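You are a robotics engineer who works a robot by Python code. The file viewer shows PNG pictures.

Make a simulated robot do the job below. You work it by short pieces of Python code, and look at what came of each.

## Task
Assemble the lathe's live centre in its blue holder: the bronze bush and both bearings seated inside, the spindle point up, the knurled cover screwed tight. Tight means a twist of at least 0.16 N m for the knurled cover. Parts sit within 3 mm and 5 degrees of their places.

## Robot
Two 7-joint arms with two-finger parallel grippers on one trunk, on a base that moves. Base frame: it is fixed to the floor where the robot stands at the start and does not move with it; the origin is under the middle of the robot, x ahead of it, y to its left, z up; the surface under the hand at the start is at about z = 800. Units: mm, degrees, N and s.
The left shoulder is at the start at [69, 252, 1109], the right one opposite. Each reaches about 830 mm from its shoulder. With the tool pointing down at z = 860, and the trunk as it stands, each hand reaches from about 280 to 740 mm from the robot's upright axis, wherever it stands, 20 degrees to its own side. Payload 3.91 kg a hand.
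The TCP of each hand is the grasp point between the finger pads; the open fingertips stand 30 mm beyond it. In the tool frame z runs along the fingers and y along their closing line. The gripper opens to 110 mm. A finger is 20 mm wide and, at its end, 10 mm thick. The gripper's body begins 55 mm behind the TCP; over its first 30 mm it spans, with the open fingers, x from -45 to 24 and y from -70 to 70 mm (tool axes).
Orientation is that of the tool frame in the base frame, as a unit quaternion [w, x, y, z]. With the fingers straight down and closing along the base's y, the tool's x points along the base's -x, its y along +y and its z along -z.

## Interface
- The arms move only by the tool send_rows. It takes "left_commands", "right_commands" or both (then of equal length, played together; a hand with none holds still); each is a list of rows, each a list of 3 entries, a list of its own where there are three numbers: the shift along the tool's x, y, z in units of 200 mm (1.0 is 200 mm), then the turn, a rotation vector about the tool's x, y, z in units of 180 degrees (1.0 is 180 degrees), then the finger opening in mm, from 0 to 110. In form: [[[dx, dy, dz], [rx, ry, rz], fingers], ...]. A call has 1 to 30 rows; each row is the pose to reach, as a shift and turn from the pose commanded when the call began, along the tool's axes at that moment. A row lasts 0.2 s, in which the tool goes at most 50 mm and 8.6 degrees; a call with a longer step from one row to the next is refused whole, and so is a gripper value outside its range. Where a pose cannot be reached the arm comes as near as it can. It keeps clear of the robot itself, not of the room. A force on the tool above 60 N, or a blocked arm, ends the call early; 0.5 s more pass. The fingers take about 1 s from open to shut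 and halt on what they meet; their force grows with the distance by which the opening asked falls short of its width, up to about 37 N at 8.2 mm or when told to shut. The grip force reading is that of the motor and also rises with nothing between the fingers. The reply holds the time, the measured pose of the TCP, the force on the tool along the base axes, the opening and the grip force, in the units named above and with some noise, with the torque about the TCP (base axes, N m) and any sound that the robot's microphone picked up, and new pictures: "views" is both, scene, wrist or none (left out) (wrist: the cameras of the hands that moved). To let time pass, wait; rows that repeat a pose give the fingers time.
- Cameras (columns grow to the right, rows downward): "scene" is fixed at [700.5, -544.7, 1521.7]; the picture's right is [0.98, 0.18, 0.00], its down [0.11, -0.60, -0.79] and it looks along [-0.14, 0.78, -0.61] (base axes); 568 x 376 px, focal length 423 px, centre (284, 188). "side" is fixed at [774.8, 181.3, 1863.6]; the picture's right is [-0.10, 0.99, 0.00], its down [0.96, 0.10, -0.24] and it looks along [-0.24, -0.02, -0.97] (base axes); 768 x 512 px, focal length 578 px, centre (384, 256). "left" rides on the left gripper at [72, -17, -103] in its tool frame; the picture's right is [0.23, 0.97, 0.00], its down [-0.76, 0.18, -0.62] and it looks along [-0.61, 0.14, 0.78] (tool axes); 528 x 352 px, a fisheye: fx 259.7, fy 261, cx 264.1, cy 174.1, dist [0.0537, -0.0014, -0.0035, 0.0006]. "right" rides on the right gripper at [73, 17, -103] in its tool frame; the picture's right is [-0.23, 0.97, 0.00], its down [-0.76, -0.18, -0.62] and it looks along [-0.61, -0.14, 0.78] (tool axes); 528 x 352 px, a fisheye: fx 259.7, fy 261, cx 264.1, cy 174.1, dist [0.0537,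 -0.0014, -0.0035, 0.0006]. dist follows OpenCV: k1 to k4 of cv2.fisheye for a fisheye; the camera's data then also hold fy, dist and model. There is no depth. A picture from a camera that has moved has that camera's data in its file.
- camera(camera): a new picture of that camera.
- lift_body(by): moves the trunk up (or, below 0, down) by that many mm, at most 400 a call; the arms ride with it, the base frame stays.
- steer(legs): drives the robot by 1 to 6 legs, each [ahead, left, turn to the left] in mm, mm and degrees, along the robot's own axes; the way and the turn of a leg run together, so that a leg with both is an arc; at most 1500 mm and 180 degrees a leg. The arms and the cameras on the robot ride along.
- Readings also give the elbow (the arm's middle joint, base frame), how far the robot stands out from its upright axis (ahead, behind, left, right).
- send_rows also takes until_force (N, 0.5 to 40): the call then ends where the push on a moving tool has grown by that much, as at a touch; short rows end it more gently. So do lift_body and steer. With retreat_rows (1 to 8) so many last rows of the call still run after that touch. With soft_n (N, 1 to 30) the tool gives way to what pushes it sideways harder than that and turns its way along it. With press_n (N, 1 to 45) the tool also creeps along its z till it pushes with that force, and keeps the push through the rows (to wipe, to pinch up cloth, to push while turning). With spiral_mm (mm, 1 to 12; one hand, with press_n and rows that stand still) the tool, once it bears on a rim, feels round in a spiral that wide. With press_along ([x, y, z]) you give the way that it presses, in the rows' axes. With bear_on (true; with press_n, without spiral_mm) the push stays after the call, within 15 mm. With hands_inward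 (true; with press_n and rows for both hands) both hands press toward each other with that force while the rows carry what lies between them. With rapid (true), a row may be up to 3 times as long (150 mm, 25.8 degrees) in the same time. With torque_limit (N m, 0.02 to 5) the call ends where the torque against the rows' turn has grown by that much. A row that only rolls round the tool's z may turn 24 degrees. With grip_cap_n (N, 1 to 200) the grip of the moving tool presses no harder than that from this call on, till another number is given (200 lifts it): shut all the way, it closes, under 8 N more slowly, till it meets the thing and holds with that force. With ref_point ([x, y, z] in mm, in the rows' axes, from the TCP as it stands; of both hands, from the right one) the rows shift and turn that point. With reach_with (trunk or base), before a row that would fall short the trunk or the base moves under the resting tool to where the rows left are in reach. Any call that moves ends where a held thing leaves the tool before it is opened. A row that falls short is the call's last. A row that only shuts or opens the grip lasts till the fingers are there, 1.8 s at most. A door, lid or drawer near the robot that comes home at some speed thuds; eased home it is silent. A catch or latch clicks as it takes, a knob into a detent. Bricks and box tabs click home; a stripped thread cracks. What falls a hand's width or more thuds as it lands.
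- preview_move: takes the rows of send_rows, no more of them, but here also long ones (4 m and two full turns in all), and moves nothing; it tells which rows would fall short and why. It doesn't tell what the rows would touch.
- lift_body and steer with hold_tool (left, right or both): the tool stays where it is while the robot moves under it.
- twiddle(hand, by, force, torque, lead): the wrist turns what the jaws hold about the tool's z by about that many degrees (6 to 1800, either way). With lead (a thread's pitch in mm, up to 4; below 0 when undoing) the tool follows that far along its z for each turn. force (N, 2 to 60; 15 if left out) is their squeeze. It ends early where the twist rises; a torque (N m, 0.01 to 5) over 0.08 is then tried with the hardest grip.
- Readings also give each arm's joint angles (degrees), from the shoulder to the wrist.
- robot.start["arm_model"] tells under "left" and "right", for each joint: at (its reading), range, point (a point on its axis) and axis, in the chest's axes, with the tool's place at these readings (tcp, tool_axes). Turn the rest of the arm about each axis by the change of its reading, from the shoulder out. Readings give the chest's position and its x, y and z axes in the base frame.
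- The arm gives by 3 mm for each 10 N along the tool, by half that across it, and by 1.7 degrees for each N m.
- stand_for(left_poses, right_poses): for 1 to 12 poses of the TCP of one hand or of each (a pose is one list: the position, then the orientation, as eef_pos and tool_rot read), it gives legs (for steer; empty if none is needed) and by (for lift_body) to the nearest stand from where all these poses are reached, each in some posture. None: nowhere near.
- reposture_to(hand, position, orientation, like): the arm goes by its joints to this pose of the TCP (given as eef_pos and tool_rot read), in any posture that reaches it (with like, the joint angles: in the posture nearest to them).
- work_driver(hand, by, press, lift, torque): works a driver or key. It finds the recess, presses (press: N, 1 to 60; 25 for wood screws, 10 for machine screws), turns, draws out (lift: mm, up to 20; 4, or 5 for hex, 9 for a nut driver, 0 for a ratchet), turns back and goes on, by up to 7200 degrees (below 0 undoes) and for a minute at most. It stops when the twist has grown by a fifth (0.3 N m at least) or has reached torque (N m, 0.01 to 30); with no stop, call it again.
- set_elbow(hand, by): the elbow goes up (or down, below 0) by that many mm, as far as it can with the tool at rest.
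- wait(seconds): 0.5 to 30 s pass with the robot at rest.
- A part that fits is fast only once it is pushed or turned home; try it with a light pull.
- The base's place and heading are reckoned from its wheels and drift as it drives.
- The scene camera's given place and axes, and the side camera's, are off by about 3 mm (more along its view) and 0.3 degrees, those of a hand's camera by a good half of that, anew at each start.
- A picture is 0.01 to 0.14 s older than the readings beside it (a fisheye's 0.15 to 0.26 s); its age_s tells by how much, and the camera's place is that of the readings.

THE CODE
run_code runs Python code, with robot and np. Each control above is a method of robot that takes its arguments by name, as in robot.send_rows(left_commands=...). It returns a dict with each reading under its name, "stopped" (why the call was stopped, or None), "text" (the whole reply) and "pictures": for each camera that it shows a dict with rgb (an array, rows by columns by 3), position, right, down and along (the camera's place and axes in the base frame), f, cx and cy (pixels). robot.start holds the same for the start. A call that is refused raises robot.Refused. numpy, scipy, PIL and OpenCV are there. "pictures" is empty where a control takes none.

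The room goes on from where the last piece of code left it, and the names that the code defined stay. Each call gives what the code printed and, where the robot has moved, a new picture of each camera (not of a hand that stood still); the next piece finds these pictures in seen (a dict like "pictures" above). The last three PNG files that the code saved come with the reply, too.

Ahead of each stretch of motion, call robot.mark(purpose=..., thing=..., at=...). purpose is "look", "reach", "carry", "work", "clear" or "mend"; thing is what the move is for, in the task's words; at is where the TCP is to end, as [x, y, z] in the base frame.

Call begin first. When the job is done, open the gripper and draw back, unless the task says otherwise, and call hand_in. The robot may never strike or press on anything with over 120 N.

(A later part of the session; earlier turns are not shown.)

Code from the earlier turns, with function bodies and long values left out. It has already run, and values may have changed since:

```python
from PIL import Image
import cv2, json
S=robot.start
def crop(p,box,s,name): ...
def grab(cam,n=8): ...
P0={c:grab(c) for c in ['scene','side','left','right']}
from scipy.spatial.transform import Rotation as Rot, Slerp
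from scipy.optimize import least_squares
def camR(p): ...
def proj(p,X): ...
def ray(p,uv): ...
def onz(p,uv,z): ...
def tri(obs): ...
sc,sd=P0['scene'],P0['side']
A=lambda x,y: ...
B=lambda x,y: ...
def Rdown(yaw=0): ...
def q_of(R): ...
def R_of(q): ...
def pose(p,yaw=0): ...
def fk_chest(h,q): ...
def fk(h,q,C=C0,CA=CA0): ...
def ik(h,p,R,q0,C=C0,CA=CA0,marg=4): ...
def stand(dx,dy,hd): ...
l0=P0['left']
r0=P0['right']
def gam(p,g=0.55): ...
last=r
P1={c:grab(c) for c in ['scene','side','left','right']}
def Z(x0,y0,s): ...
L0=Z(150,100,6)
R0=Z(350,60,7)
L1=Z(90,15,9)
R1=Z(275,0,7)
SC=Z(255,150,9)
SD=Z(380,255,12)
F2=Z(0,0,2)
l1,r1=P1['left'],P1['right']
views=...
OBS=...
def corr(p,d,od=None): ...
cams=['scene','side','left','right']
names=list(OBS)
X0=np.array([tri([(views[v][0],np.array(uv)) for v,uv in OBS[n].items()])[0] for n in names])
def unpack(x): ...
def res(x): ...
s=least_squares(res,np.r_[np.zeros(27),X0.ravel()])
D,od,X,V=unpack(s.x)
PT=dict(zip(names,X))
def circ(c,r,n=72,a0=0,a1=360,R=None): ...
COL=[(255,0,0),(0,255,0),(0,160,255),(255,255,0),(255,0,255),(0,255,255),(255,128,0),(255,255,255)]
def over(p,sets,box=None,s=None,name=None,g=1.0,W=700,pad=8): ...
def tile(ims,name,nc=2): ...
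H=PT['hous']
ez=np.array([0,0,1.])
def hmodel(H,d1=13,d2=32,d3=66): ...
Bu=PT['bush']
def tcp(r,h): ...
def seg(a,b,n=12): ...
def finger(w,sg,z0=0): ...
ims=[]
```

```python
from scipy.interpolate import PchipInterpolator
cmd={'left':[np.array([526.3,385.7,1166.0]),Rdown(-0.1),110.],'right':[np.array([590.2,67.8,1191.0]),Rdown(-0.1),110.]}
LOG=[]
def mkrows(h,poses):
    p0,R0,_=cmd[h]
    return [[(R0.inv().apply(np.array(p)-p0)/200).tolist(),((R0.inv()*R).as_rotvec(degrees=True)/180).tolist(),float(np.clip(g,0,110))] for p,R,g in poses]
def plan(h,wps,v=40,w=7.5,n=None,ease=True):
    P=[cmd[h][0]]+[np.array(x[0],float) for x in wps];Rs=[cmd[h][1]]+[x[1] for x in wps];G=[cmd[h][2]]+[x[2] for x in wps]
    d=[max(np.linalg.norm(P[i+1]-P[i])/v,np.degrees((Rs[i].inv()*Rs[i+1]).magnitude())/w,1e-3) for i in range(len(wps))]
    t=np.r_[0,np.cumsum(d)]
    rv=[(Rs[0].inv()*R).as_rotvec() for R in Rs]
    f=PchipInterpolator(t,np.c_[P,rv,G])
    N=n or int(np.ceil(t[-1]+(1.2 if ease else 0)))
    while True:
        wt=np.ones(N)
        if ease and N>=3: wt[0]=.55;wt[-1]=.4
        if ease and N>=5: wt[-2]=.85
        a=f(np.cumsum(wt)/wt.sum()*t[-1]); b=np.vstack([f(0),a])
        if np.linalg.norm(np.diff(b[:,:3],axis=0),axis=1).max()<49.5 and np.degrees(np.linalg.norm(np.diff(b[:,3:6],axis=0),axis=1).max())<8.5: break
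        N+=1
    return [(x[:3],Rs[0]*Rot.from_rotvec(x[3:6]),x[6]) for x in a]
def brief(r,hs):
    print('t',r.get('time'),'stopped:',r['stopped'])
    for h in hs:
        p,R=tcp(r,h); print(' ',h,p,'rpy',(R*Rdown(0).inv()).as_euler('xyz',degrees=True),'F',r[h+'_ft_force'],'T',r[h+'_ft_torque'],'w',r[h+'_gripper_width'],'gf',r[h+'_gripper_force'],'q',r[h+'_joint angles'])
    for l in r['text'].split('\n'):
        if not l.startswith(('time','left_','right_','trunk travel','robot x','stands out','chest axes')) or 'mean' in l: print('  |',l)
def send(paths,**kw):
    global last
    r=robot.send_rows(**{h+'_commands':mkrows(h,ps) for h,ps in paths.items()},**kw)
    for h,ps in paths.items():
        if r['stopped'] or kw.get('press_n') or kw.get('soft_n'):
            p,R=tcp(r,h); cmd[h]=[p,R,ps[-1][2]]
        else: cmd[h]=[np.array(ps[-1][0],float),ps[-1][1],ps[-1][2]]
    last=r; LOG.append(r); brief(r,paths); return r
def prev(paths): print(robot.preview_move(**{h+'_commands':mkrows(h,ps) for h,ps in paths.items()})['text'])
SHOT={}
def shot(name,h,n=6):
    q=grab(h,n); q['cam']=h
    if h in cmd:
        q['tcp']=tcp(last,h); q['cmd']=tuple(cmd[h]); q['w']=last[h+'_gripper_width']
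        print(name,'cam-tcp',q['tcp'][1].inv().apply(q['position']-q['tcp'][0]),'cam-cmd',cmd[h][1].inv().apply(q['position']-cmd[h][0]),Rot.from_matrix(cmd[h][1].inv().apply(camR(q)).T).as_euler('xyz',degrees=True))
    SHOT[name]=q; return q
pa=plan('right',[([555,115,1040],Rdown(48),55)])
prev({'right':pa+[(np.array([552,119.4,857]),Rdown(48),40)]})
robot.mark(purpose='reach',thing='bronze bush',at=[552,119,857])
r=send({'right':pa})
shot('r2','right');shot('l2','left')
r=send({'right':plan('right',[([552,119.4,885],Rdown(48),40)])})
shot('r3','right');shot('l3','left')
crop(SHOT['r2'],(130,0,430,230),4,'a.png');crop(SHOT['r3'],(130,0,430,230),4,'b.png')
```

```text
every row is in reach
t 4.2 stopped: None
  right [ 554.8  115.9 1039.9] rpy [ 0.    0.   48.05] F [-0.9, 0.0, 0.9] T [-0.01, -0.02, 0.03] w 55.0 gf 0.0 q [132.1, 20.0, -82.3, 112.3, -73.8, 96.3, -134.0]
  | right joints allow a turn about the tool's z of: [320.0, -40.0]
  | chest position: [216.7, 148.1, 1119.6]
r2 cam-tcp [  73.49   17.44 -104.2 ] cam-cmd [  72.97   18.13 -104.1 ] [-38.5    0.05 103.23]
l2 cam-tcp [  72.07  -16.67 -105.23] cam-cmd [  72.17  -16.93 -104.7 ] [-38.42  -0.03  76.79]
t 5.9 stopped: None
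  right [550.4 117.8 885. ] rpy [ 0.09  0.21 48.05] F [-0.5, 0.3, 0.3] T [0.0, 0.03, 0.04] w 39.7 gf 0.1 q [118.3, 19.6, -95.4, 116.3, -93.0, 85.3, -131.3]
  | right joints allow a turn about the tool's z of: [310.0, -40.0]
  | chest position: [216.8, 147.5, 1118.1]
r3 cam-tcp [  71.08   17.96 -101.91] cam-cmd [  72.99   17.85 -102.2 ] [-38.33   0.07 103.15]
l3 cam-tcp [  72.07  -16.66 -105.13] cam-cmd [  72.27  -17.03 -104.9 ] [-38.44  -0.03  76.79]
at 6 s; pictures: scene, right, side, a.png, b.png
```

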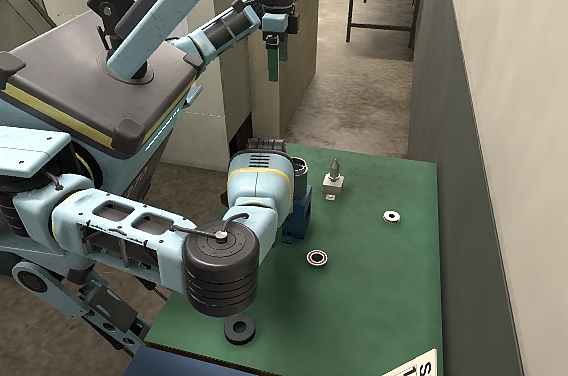

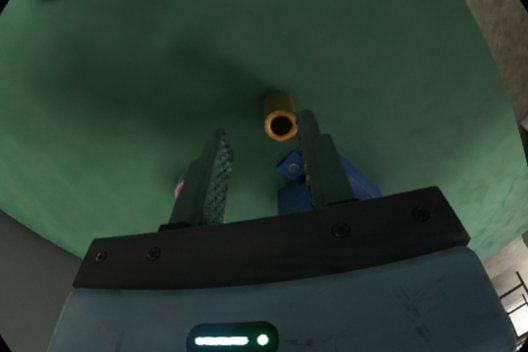

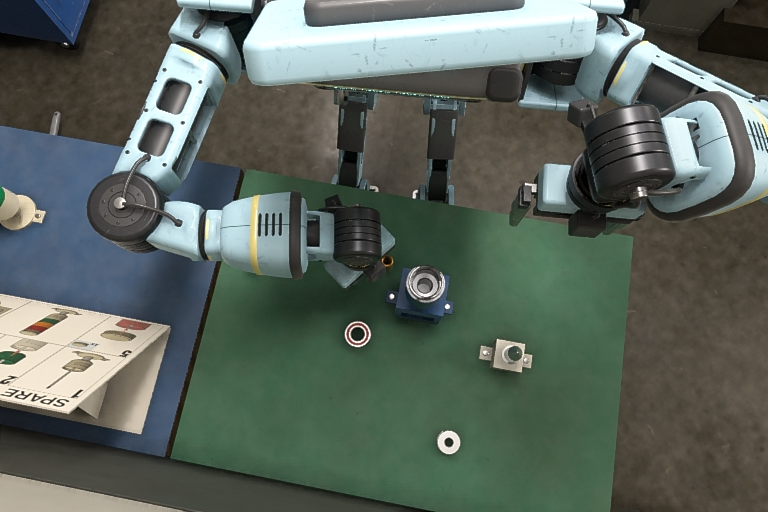

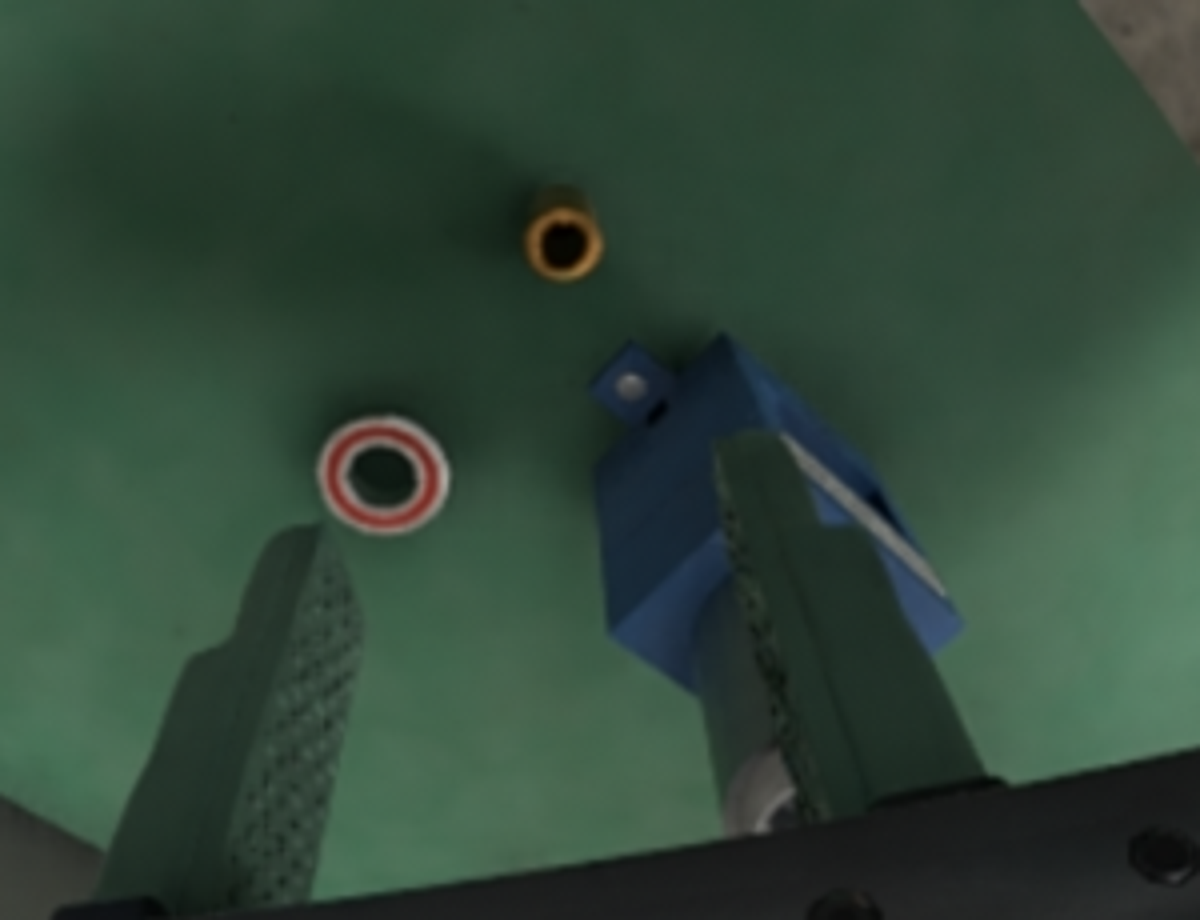

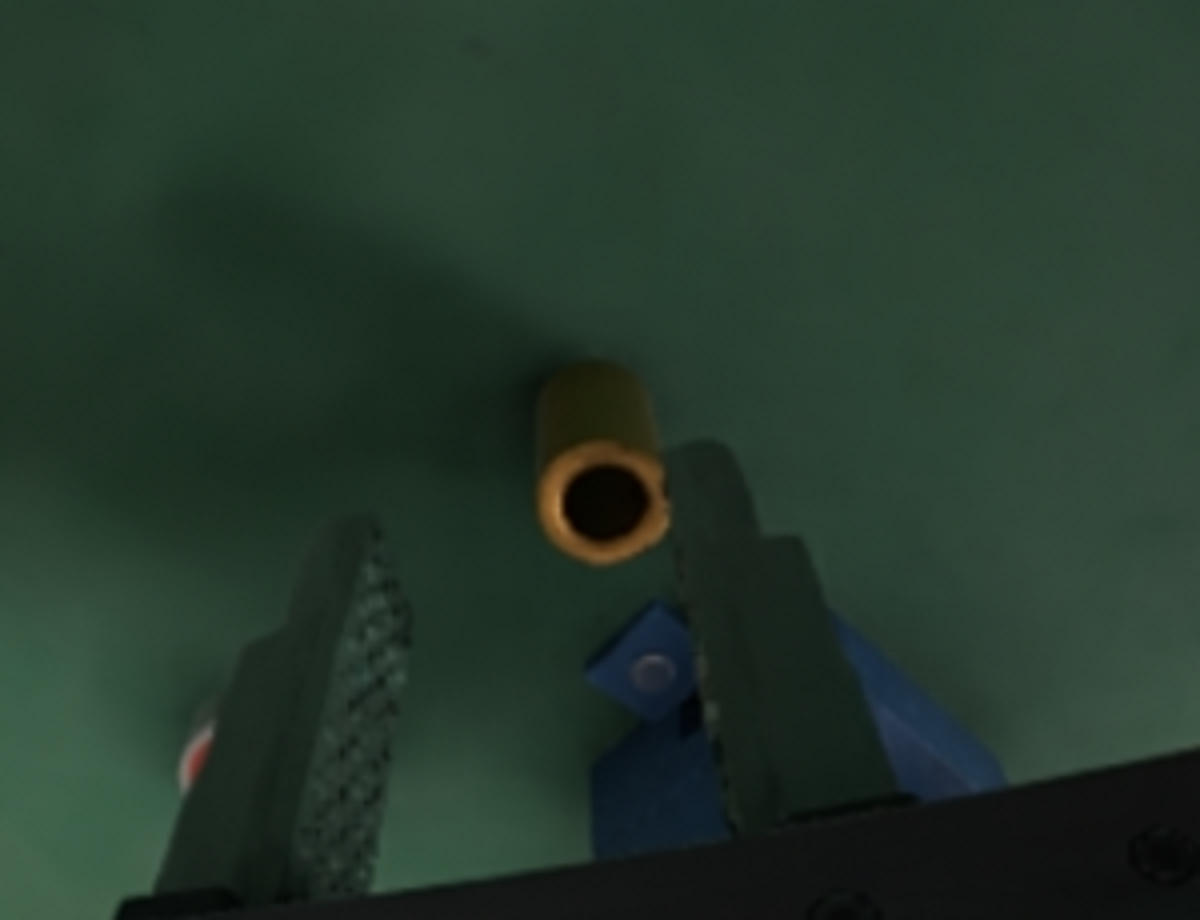

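```python
R4=Z(130,0,4)
for k,uv in [('r2',R4(563,243)),('r3',R4(604,502))]:
    print(k,onz(SHOT[k],uv,834),onz(corr(SHOT[k],D['right']),uv,834),proj(SHOT[k],PT['bush']),uv)
print(tri([(SHOT['r2'],R4(563,243)),(SHOT['r3'],R4(604,502))]))
print('s1',tri([(SHOT['r2'],R4(630,386)),(SHOT['r3'],R4(653,674))]),onz(SHOT['r3'],R4(653,674),803))
print('red',onz(SHOT['r2'],R4(383,478),808))
s3=grab('side')
crop(s3,(310,190,460,330),8,'a.png')
crop(SHOT['l3'],(40,0,220,130),6,'b.png')
print(proj(V['sd'],[[552,119.4,885],[552,119.4,1075],[552,119.4,834]]))
```

```text
r2 [550.91 123.22 834.  ] [551.23 121.16 834.  ] [[267.62  59.63]] [270.75  60.75]
r3 [549.32 132.34 834.  ] [548.95 131.12 834.  ] [[262.7  118.28]] [281.  125.5]
(array([544.67, 122.83, 852.94]), [array([ 3.38, -0.56]), array([-6.46,  1.02])])
s1 (array([581.57, 171.83, 816.03]), [array([-0.72,  0.07]), array([ 1.16, -0.09])]) [589.22 178.24 803.  ]
red [661.49 123.23 808.  ]
[[363.7  266.15]
 [358.53 235.46]
 [364.78 272.56]]
at 6 s; pictures: a.png, b.png
```

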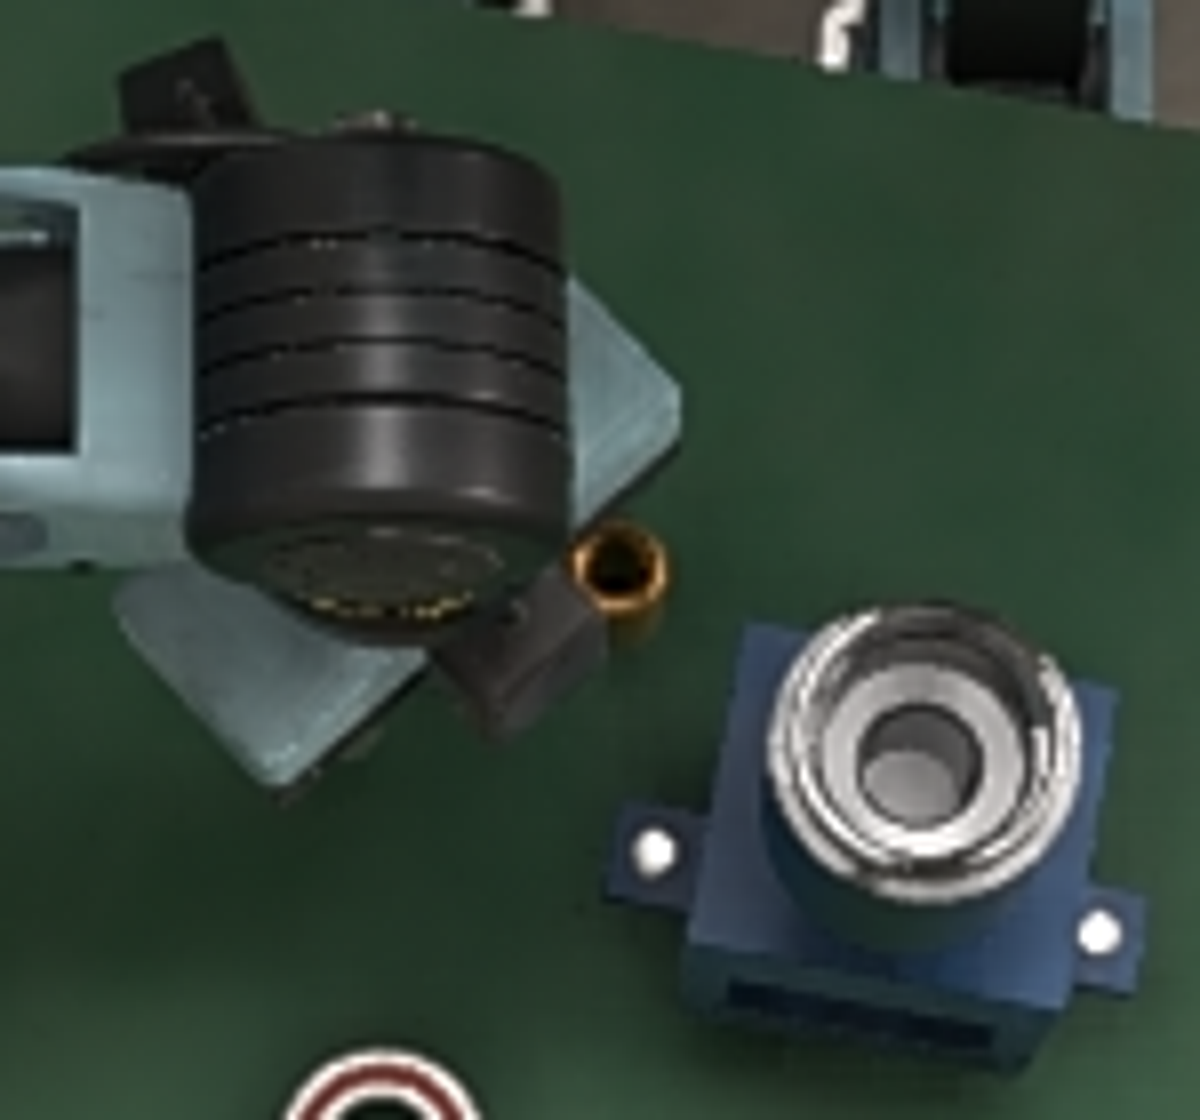

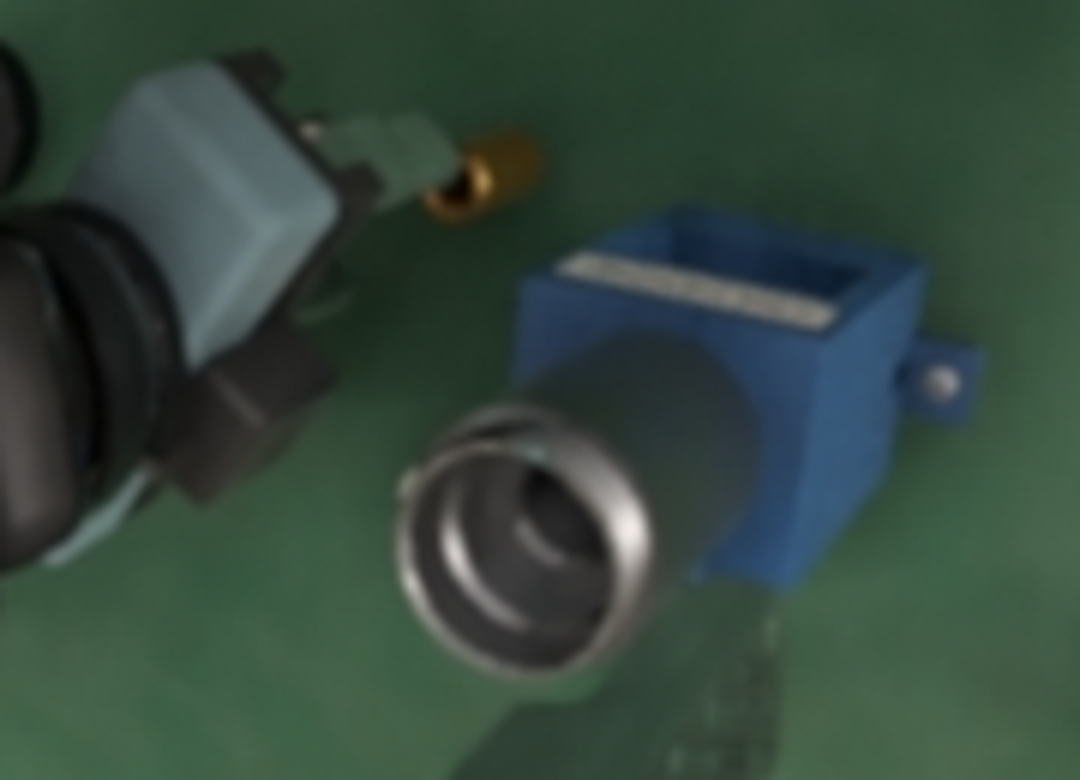

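```python
print(s3['age_s'],SHOT['r3']['age_s'],SHOT['l3']['age_s'])
last=robot.wait(seconds=0.5); brief(last,['right','left'])
shot('r4','right');shot('l4','left');s4=grab('side')
crop(s4,(310,190,460,330),6,'a.png')
crop(SHOT['l4'],(40,0,220,130),5,'b.png')
crop(SHOT['r4'],(130,0,430,230),4,'c.png')
```

```text
0.126 0.238 0.222
t 6.4 stopped: None
  right [550.  117.6 884.9] rpy [ 0.09  0.21 48.05] F [0.3, -0.2, 0.3] T [0.0, 0.0, 0.04] w 39.7 gf 0.0 q [118.3, 19.7, -95.5, 116.4, -93.1, 85.3, -131.3]
  left [ 526.1  384.9 1165.6] rpy [-0.23 -0.   -0.11] F [-0.3, -0.1, -0.2] T [-0.01, -0.04, 0.0] w 110.1 gf 0.0 q [143.0, 51.8, -69.9, 117.8, 124.2, -115.2, 76.7]
  | left_mean force: [-0.05, 0.09, -0.14]
  | right_mean force: [0.04, 0.23, -0.11]
  | chest position: [216.8, 147.5, 1118.1]
r4 cam-tcp [  71.16   17.89 -101.81] cam-cmd [  73.48   17.94 -102.  ] [-38.36   0.08 103.16]
l4 cam-tcp [  71.97  -16.67 -105.23] cam-cmd [  72.17  -17.03 -104.9 ] [-38.43  -0.03  76.78]
at 6 s; pictures: scene, side, a.png, b.png, c.png
```

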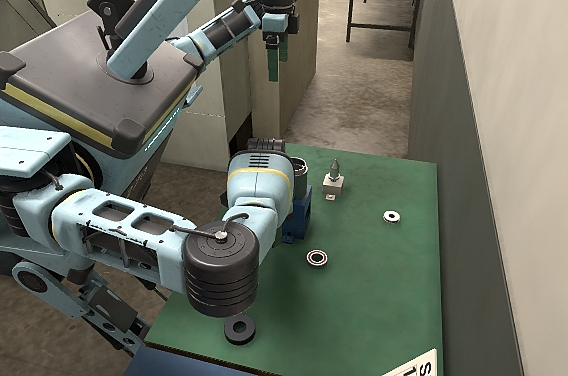

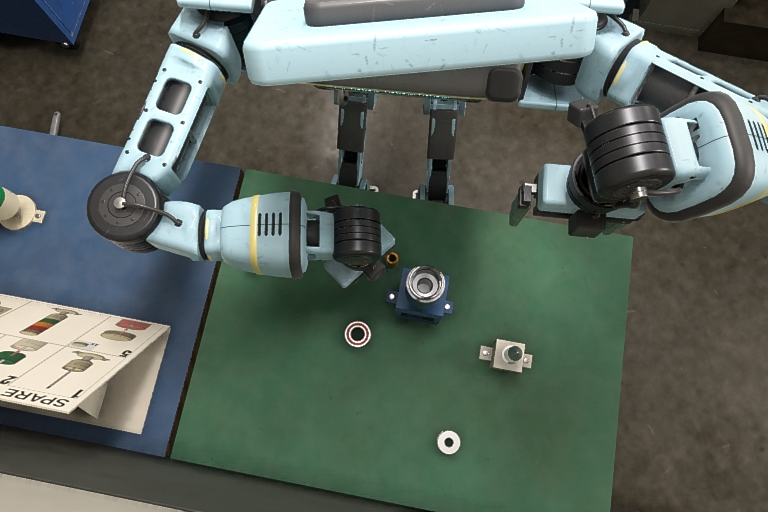

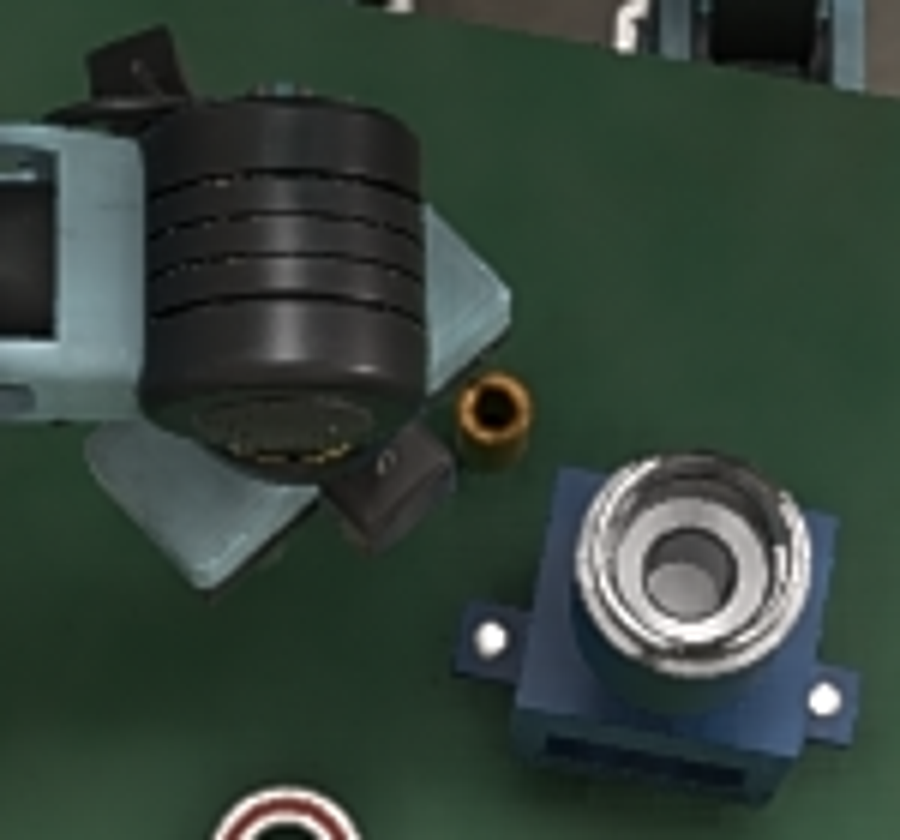

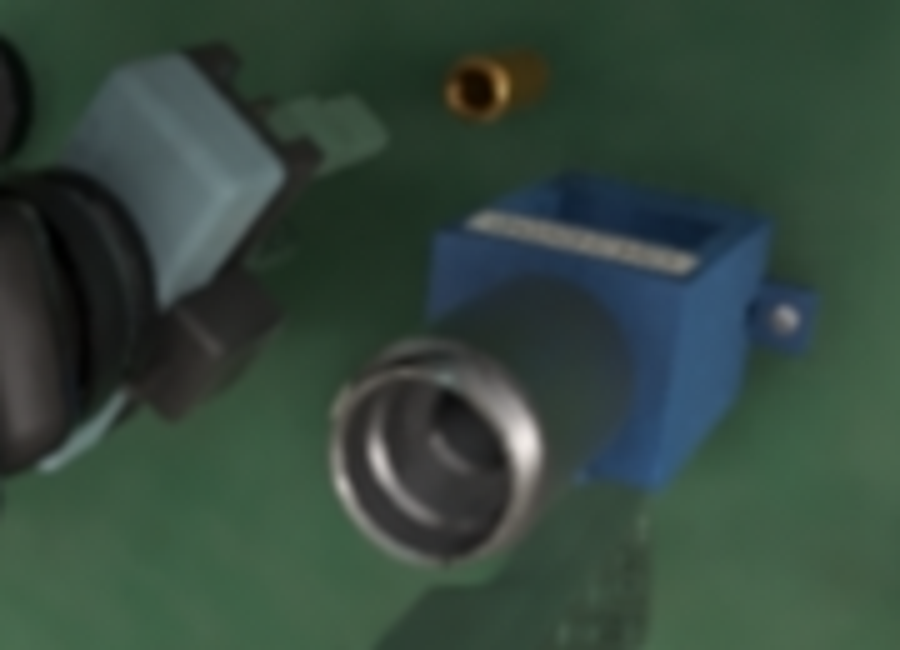

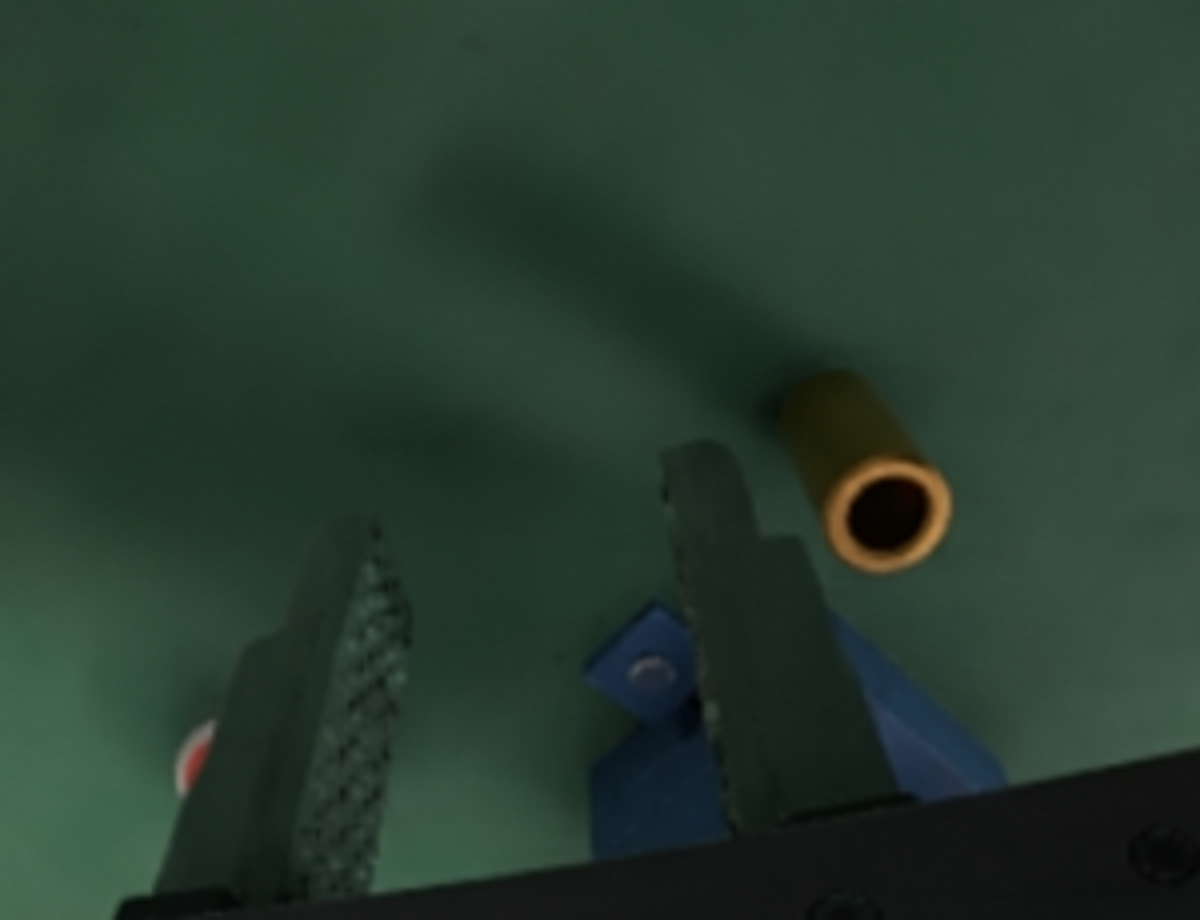

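```python
L4=Z(40,0,5)
VW={'sc':(sc,'scene',0,0.01),'sd':(sd,'side',0,0.01),'l0':(l0,'left',0,1),'r0':(r0,'right',0,1),'l1':(l1,'left',1,3),'r1':(r1,'right',1,3),'r2':(SHOT['r2'],'right',1,1.5),'r4':(SHOT['r4'],'right',1,1),'l4':(SHOT['l4'],'left',1,1)}
OBS['bush']['r2']=R4(563,243); OBS['red']['r2']=R4(383,476)
OBS['s1']['r2']=R4(630,386);OBS['s1']['r4']=R4(651,675)
OBS['b2']['r2']=R4(608,636);OBS['b3']['r2']=R4(964,626)
OBS['s2']['l4']=L4(783,318);OBS['b1']['l4']=L4(436,234);OBS['b3']['l4']=L4(686,284);OBS['b4']['l4']=L4(660,492);OBS['hous']['l4']=L4(432,464)
OBS['bush2']={'sd':Z(310,190,6)(494,408),'l4':L4(477,88),'r4':R4(888,515)}
OBS['t1']={'r4':R4(584,670),'r2':R4(589,390),'sd':SD(66,567),'r1':R1(290,205),'sc':SC(332,840),'r0':R0(304,262)}
OBS['t2']={'r4':R4(655,601),'r2':R4(631,340),'sd':SD(92,420),'r1':R1(286,116),'sc':SC(247,826),'r0':R0(309,185)}
def bundle():
    global D,PT,V,od
    names=list(OBS);vk=list(VW);nv=len(vk)
    X0=np.array([tri([(VW[v][0],np.array(uv)) for v,uv in OBS[n].items()])[0] for n in names])
    def unpack(x):
        D={c:x[6*i:6*i+6] for i,c in enumerate(cams)};od=x[24:27];T=x[27:27+3*nv].reshape(-1,3);X=x[27+3*nv:].reshape(-1,3);V={}
        for i,k in enumerate(vk):
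            p,c,e,sg=VW[k];V[k]=corr(p,D[c],od if e==0 else None);V[k]['position']=V[k]['position']+T[i]*sg
        return D,od,T,X,V
    def res(x):
        D,od,T,X,V=unpack(x);o=[]
        for v in vk:
            ii=[i for i,n in enumerate(names) if v in OBS[n]]
            if ii: o+=list(((proj(V[v],X[ii])-np.array([OBS[names[i]][v] for i in ii]))/0.3).ravel())
        for c in cams:
            s=1 if c in('scene','side') else .55
            o+=list(D[c][:3]/(2.0*s))+list(D[c][3:]/(.3*s))
        o+=list(od/[4,4,.3])+list(T.ravel())
        return np.array(o)
    s=least_squares(res,np.r_[np.zeros(27+3*nv),X0.ravel()],loss='soft_l1',f_scale=2)
    D,od,T,X,V=unpack(s.x);print(D,od,np.sqrt(np.mean(s.fun**2)));print({k:(T[i]*VW[k][3]).round(1).tolist() for i,k in enumerate(vk)})
    PT=dict(zip(names,X))
    for n in names: print(n,PT[n],{v:(proj(V[v],PT[n])[0]-uv).round(1).tolist() for v,uv in OBS[n].items()})
bundle()
from scipy.ndimage import map_coordinates, gaussian_filter1d
def edges(p,c,r,a0=0,a1=360,sr=2.5,pol=0,ch=None,n=72,R=None):
    X=circ(c,r,n,a0,a1,R);X2=circ(c,r,n,a0+.5,a1+.5,R);Xo=circ(c,r+.1,n,a0,a1,R)
    u=proj(p,X);t=proj(p,X2)-u;nn=np.c_[t[:,1],-t[:,0]];nn/=np.linalg.norm(nn,axis=1)[:,None]
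    nn*=np.sign(((proj(p,Xo)-u)*nn).sum(1))[:,None]
    ss=np.arange(-sr-1,sr+1.01,.1);img=p['rgbf'] if ch is None else (p['rgbf']@np.array(ch,float))[...,None]
    Q=u[:,None]+ss[None,:,None]*nn[:,None]
    pr=np.stack([map_coordinates(img[...,k],[Q[...,1]-.5,Q[...,0]-.5],order=3,mode='nearest') for k in range(img.shape[2])],-1)
    g=gaussian_filter1d(pr,4,axis=1,order=1)*10
    m=np.linalg.norm(g,axis=2) if pol==0 else pol*g.mean(2)
    m=m[:,10:-10];i=m.argmax(1);ok=(i>0)&(i<m.shape[1]-1)&(m.max(1)>2)
    return (u+ss[10:-10][i][:,None]*nn)[ok]
def rerr(p,uv,c,r,nrm=ez):
    d=np.array([ray(p,x) for x in uv]);t=((c-p['position'])@nrm)/(d@nrm);X=p['position']+d*t[:,None]
    return np.linalg.norm(X-c,axis=1)-r
def fitc(p,c,r,free='r',it=3,**kw):
    c=np.array(c,float)
    for k in range(it):
        e=edges(p,c,r,**kw)
        if free=='r':
            s=least_squares(lambda x:rerr(p,e,np.r_[x[:2],c[2]],x[2]),np.r_[c[:2],r],loss='cauchy',f_scale=.2);c[:2]=s.x[:2];r=s.x[2]
        elif free=='z':
            s=least_squares(lambda x:rerr(p,e,x,r),c,loss='cauchy',f_scale=.2);c=s.x
        else:
            s=least_squares(lambda x:rerr(p,e,np.r_[x,c[2]],r),c[:2],loss='cauchy',f_scale=.2);c[:2]=s.x
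    return c,round(r,2),len(e),round(float(np.median(abs(s.fun))),2)
b2=PT['bush2']
print(fitc(V['r4'],b2,11,pol=-1),fitc(V['r4'],b2,7.5,pol=1))
tile([over(V[k],[circ(b2,11),circ(b2,7.5),circ(b2-36*ez,11)],pad=5,g=.7,W=600) for k in ['r4','l4']],'a.png')
```

```text
{'scene': array([ 0.27,  0.53,  0.12,  0.13, -0.24, -0.21]), 'side': array([-0.09, -0.96,  0.99, -0.1 ,  0.15,  0.04]), 'left': array([ 0.87,  0.79, -0.12, -0.07, -0.12, -0.18]), 'right': array([-0.4 , -0.65, -0.24,  0.14, -0.05,  0.14])} [ 2.48  2.51 -0.11] 0.7986903386438907
{'sc': [0.0, -0.0, -0.0], 'sd': [-0.0, -0.0, -0.0], 'l0': [0.0, 0.2, -0.8], 'r0': [0.4, 0.0, -0.6], 'l1': [-0.6, -0.6, 0.5], 'r1': [-1.6, 1.4, 2.2], 'r2': [1.6, -1.1, 1.4], 'r4': [-1.0, -0.4, -0.4], 'l4': [0.3, 0.6, 1.5]}
cover [534.44 -85.65 810.55] {'sc': [-0.3, 0.1], 'sd': [0.3, -0.0], 'r0': [0.0, -0.1], 'l0': [0.2, 0.2], 'r1': [-0.3, 0.4]}
bush [552.21 122.13 837.23] {'sc': [0.2, 0.1], 'sd': [-0.1, 0.1], 'l0': [-0.1, -0.3], 'r0': [0.1, -0.1], 'l1': [-0.3, -0.0], 'r1': [-0.1, 0.4], 'r2': [0.6, 0.1]}
red [661.49 120.41 812.47] {'sc': [0.1, -0.4], 'sd': [-0.1, 0.1], 'l0': [0.3, -0.2], 'r1': [0.3, -0.1], 'r2': [-0.5, -0.2]}
white [831.84 298.98 807.82] {'sc': [0.0, -0.0], 'sd': [0.1, 0.1], 'l1': [-0.2, -0.2]}
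hous [590.38 227.35 985.73] {'sc': [0.4, 0.4], 'sd': [0.6, -0.1], 'r0': [0.1, -0.5], 'l1': [-0.0, 0.1], 'r1': [-0.1, -0.3], 'l4': [-0.4, 0.4]}
tip [674.87 390.6  903.25] {'sc': [0.1, -0.2], 'sd': [-0.0, 0.1], 'r0': [-0.3, 0.1], 'r1': [0.1, -0.3]}
s1 [585.65 174.51 806.92] {'sc': [0.0, -0.1], 'sd': [-0.2, 0.1], 'l0': [-0.1, 0.1], 'r0': [0.3, 0.5], 'r1': [0.2, -0.0], 'r2': [0.1, 0.0], 'r4': [0.0, -0.3]}
s2 [594.03 279.25 807.22] {'sd': [0.2, -0.2], 'l0': [-0.3, -0.3], 'l1': [-0.1, 0.3], 'l4': [0.1, 0.0]}
s3 [671.2  353.44 805.27] {'sc': [-0.2, 0.1], 'sd': [-0.3, 0.0], 'l0': [0.3, 0.0], 'r1': [0.1, 0.1]}
b1 [552.46 190.1  905.33] {'sc': [0.1, -0.0], 'sd': [-0.4, 0.1], 'r0': [0.4, 1.2], 'l1': [0.2, -0.4], 'r1': [-0.1, 0.2], 'l4': [0.1, -0.6]}
b2 [621.57 184.65 905.64] {'sc': [-0.1, -0.3], 'sd': [-0.2, -0.2], 'r0': [-0.2, -0.0], 'r1': [0.4, 0.3], 'l0': [0.3, -0.1], 'r2': [-0.1, -0.2]}
b3 [558.5  269.45 905.65] {'sd': [-0.3, -0.2], 'r0': [-0.1, -0.2], 'l1': [0.3, 0.1], 'r1': [-0.5, -0.5], 'l0': [-0.3, 0.5], 'r2': [-0.2, 0.8], 'l4': [0.4, -0.3]}
b4 [627.26 264.58 902.53] {'sc': [-0.3, 0.2], 'sd': [0.2, -0.0], 'l1': [-0.0, -0.1], 'l4': [-0.1, 0.3]}
bush2 [520.   169.73 837.42] {'sd': [0.1, 0.0], 'l4': [-0.1, 0.2], 'r4': [0.0, -0.1]}
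t1 [596.57 164.61 801.59] {'r4': [-0.0, 0.2], 'r2': [-0.3, -0.3], 'sd': [0.0, -0.0], 'r1': [0.5, -0.1], 'sc': [0.1, -0.0], 'r0': [-0.2, -0.4]}
t2 [573.27 166.35 800.9 ] {'r4': [0.0, 0.1], 'r2': [0.2, -0.1], 'sd': [0.0, 0.1], 'r1': [-0.1, -0.0], 'sc': [-0.0, 0.0], 'r0': [-0.2, 0.2]}
(array([520.3 , 170.48, 837.42]), np.float64(10.41), 72, 0.08) (array([520.  , 170.28, 837.42]), np.float64(7.65), 72, 0.14)
at 6 s; pictures: a.png
```

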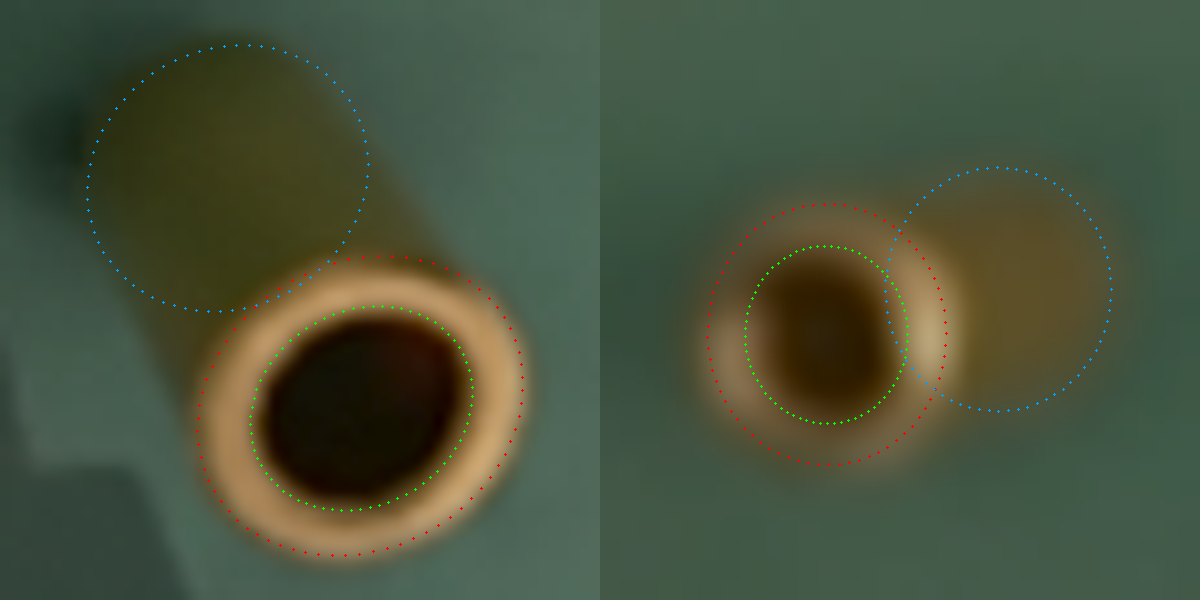

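```python
robot.mark(purpose='reach',thing='bronze bush',at=[520,170,860])
r=send({'right':plan('right',[([525,163,883],Rdown(48),40),([520.8,170.8,876],Rdown(48),40)],v=22)})
shot('r5','right');shot('l5','left')
NOM={'right':(np.array([73,17.4,-103.3]),Rot.from_euler('xyz',[-38.55,0,103.2],degrees=True)),'left':(np.array([72.2,-17,-103.4]),Rot.from_euler('xyz',[-38.55,0.05,76.8],degrees=True))}
def toolcam(p):
    q=dict(p);t,R=NOM[p['cam']];q['position']=t;q['right'],q['down'],q['along']=R.as_matrix().T;return q
q=toolcam(SHOT['r5'])
print(fitc(q,[0,0,39],10.45,free='z',pol=-1,sr=5),fitc(q,[0,0,39],7.6,pol=1,sr=5))
over(q,[finger(42,1),finger(42,-1),circ([0,0,39],11),circ([0,0,75],11)],name='a.png',g=.6,W=1100)
crop(gam(SHOT['l5'],.7),(60,0,220,130),6,'b.png')
```

```text
t 7.7 stopped: None
  right [521.4 173.3 875.9] rpy [ 0.09  0.21 47.9 ] F [0.3, -0.7, 0.0] T [-0.04, 0.01, 0.0] w 39.7 gf 0.0 q [116.9, 9.9, -95.6, 113.8, -94.3, 85.5, -123.9]
  | right joints allow a turn about the tool's z of: [300.0, -40.0]
  | chest position: [216.9, 147.6, 1118.1]
r5 cam-tcp [  75.34   17.21 -103.  ] cam-cmd [  72.68   18.4  -103.2 ] [-38.4   -0.01 103.16]
l5 cam-tcp [  72.07  -16.77 -105.23] cam-cmd [  72.17  -16.93 -104.9 ] [-38.43  -0.02  76.78]
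(array([ 3.72,  2.65, 31.94]), 10.45, 72, 0.19) (array([ 0.17,  1.95, 39.  ]), np.float64(7.18), 72, 0.12)
at 8 s; pictures: scene, right, side, a.png, b.png
```

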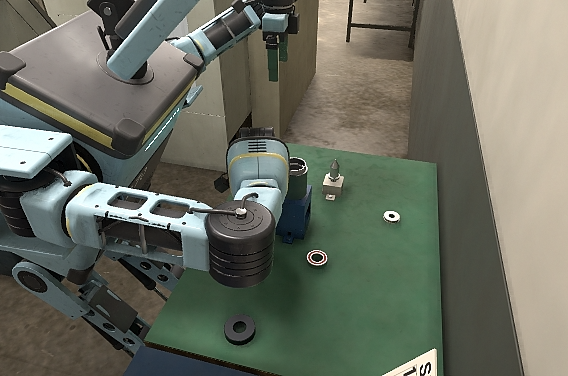

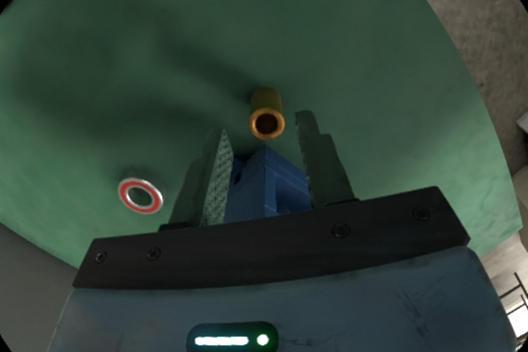

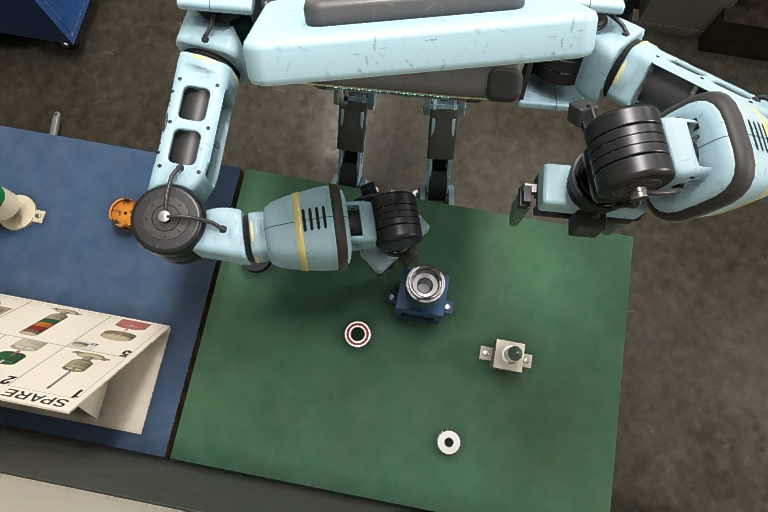

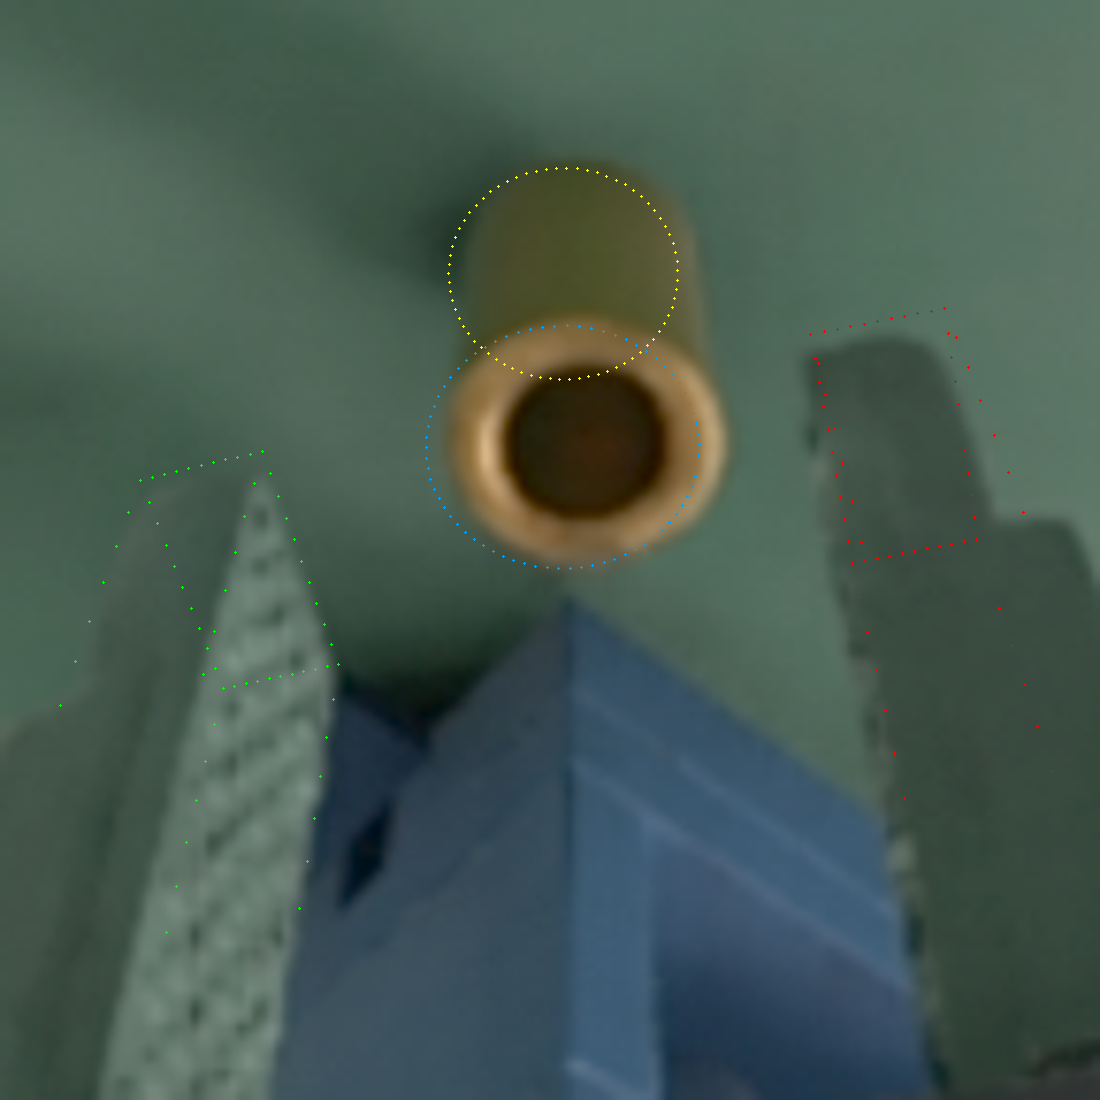

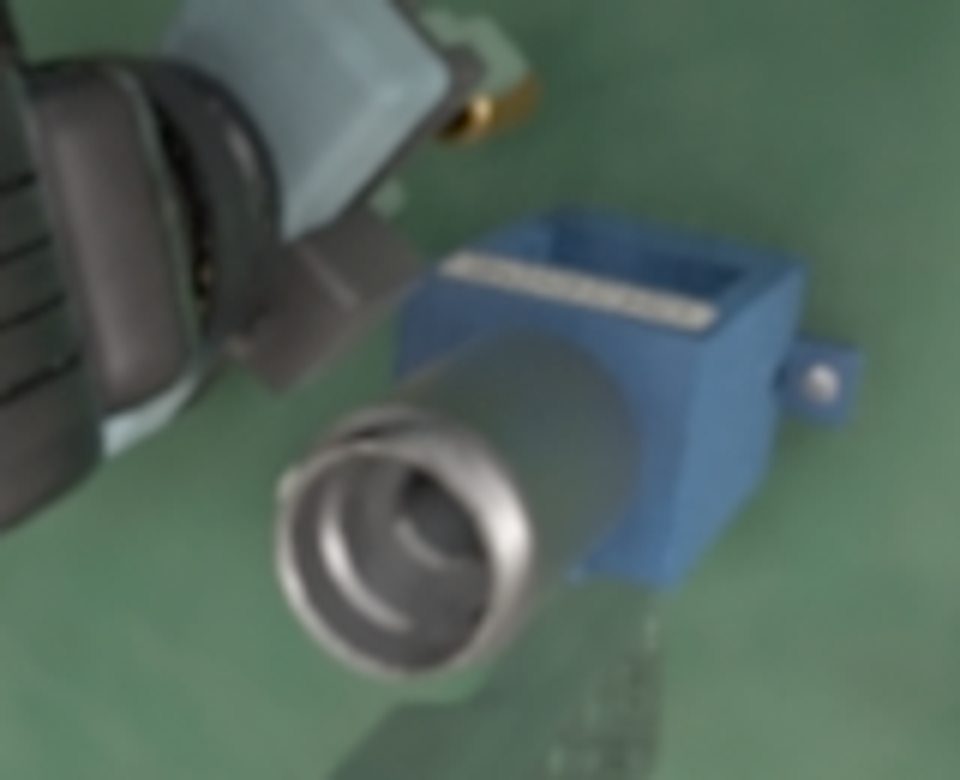

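```python
def rel(h,d): return cmd[h][0]+cmd[h][1].apply(np.array(d,float))
t=rel('right',[0.8,2.6,16])
robot.mark(purpose='reach',thing='bronze bush',at=t.tolist())
pa=plan('right',[(t,Rdown(48),32)],n=3)+[(t,Rdown(48),0)]
r=send({'right':pa},grip_cap_n=20)
shot('r6','right')
q=toolcam(SHOT['r6'])
print(fitc(q,[0,0,23],11,free='z',pol=-1,sr=3),fitc(q,[0,0,23],7.2,pol=1,sr=4))
over(q,[finger(22,1),finger(22,-1),circ([0,0,23],11),circ([0,0,59],11)],name='a.png',g=.6,W=1000)
```

```text
t 9.3 stopped: None
  right [518.5 171.3 858.6] rpy [-0.15 -0.06 47.8 ] F [-0.4, -0.5, 0.4] T [0.0, -0.02, 0.02] w 21.1 gf 18.0 q [115.4, 9.7, -97.3, 113.8, -96.7, 84.4, -123.4]
  | right joints allow a turn about the tool's z of: [300.0, -50.0]
  | chest position: [216.8, 147.5, 1118.1]
r6 cam-tcp [  71.45   17.45 -103.42] cam-cmd [  71.86   17.42 -101.9 ] [-38.59  -0.14 103.21]
(array([ 1.14, -0.89, 20.07]), 11, 62, 0.23) (array([-0.49, -1.19, 23.  ]), np.float64(7.2), 71, 0.07)
at 9 s; pictures: scene, right, side, a.png
```

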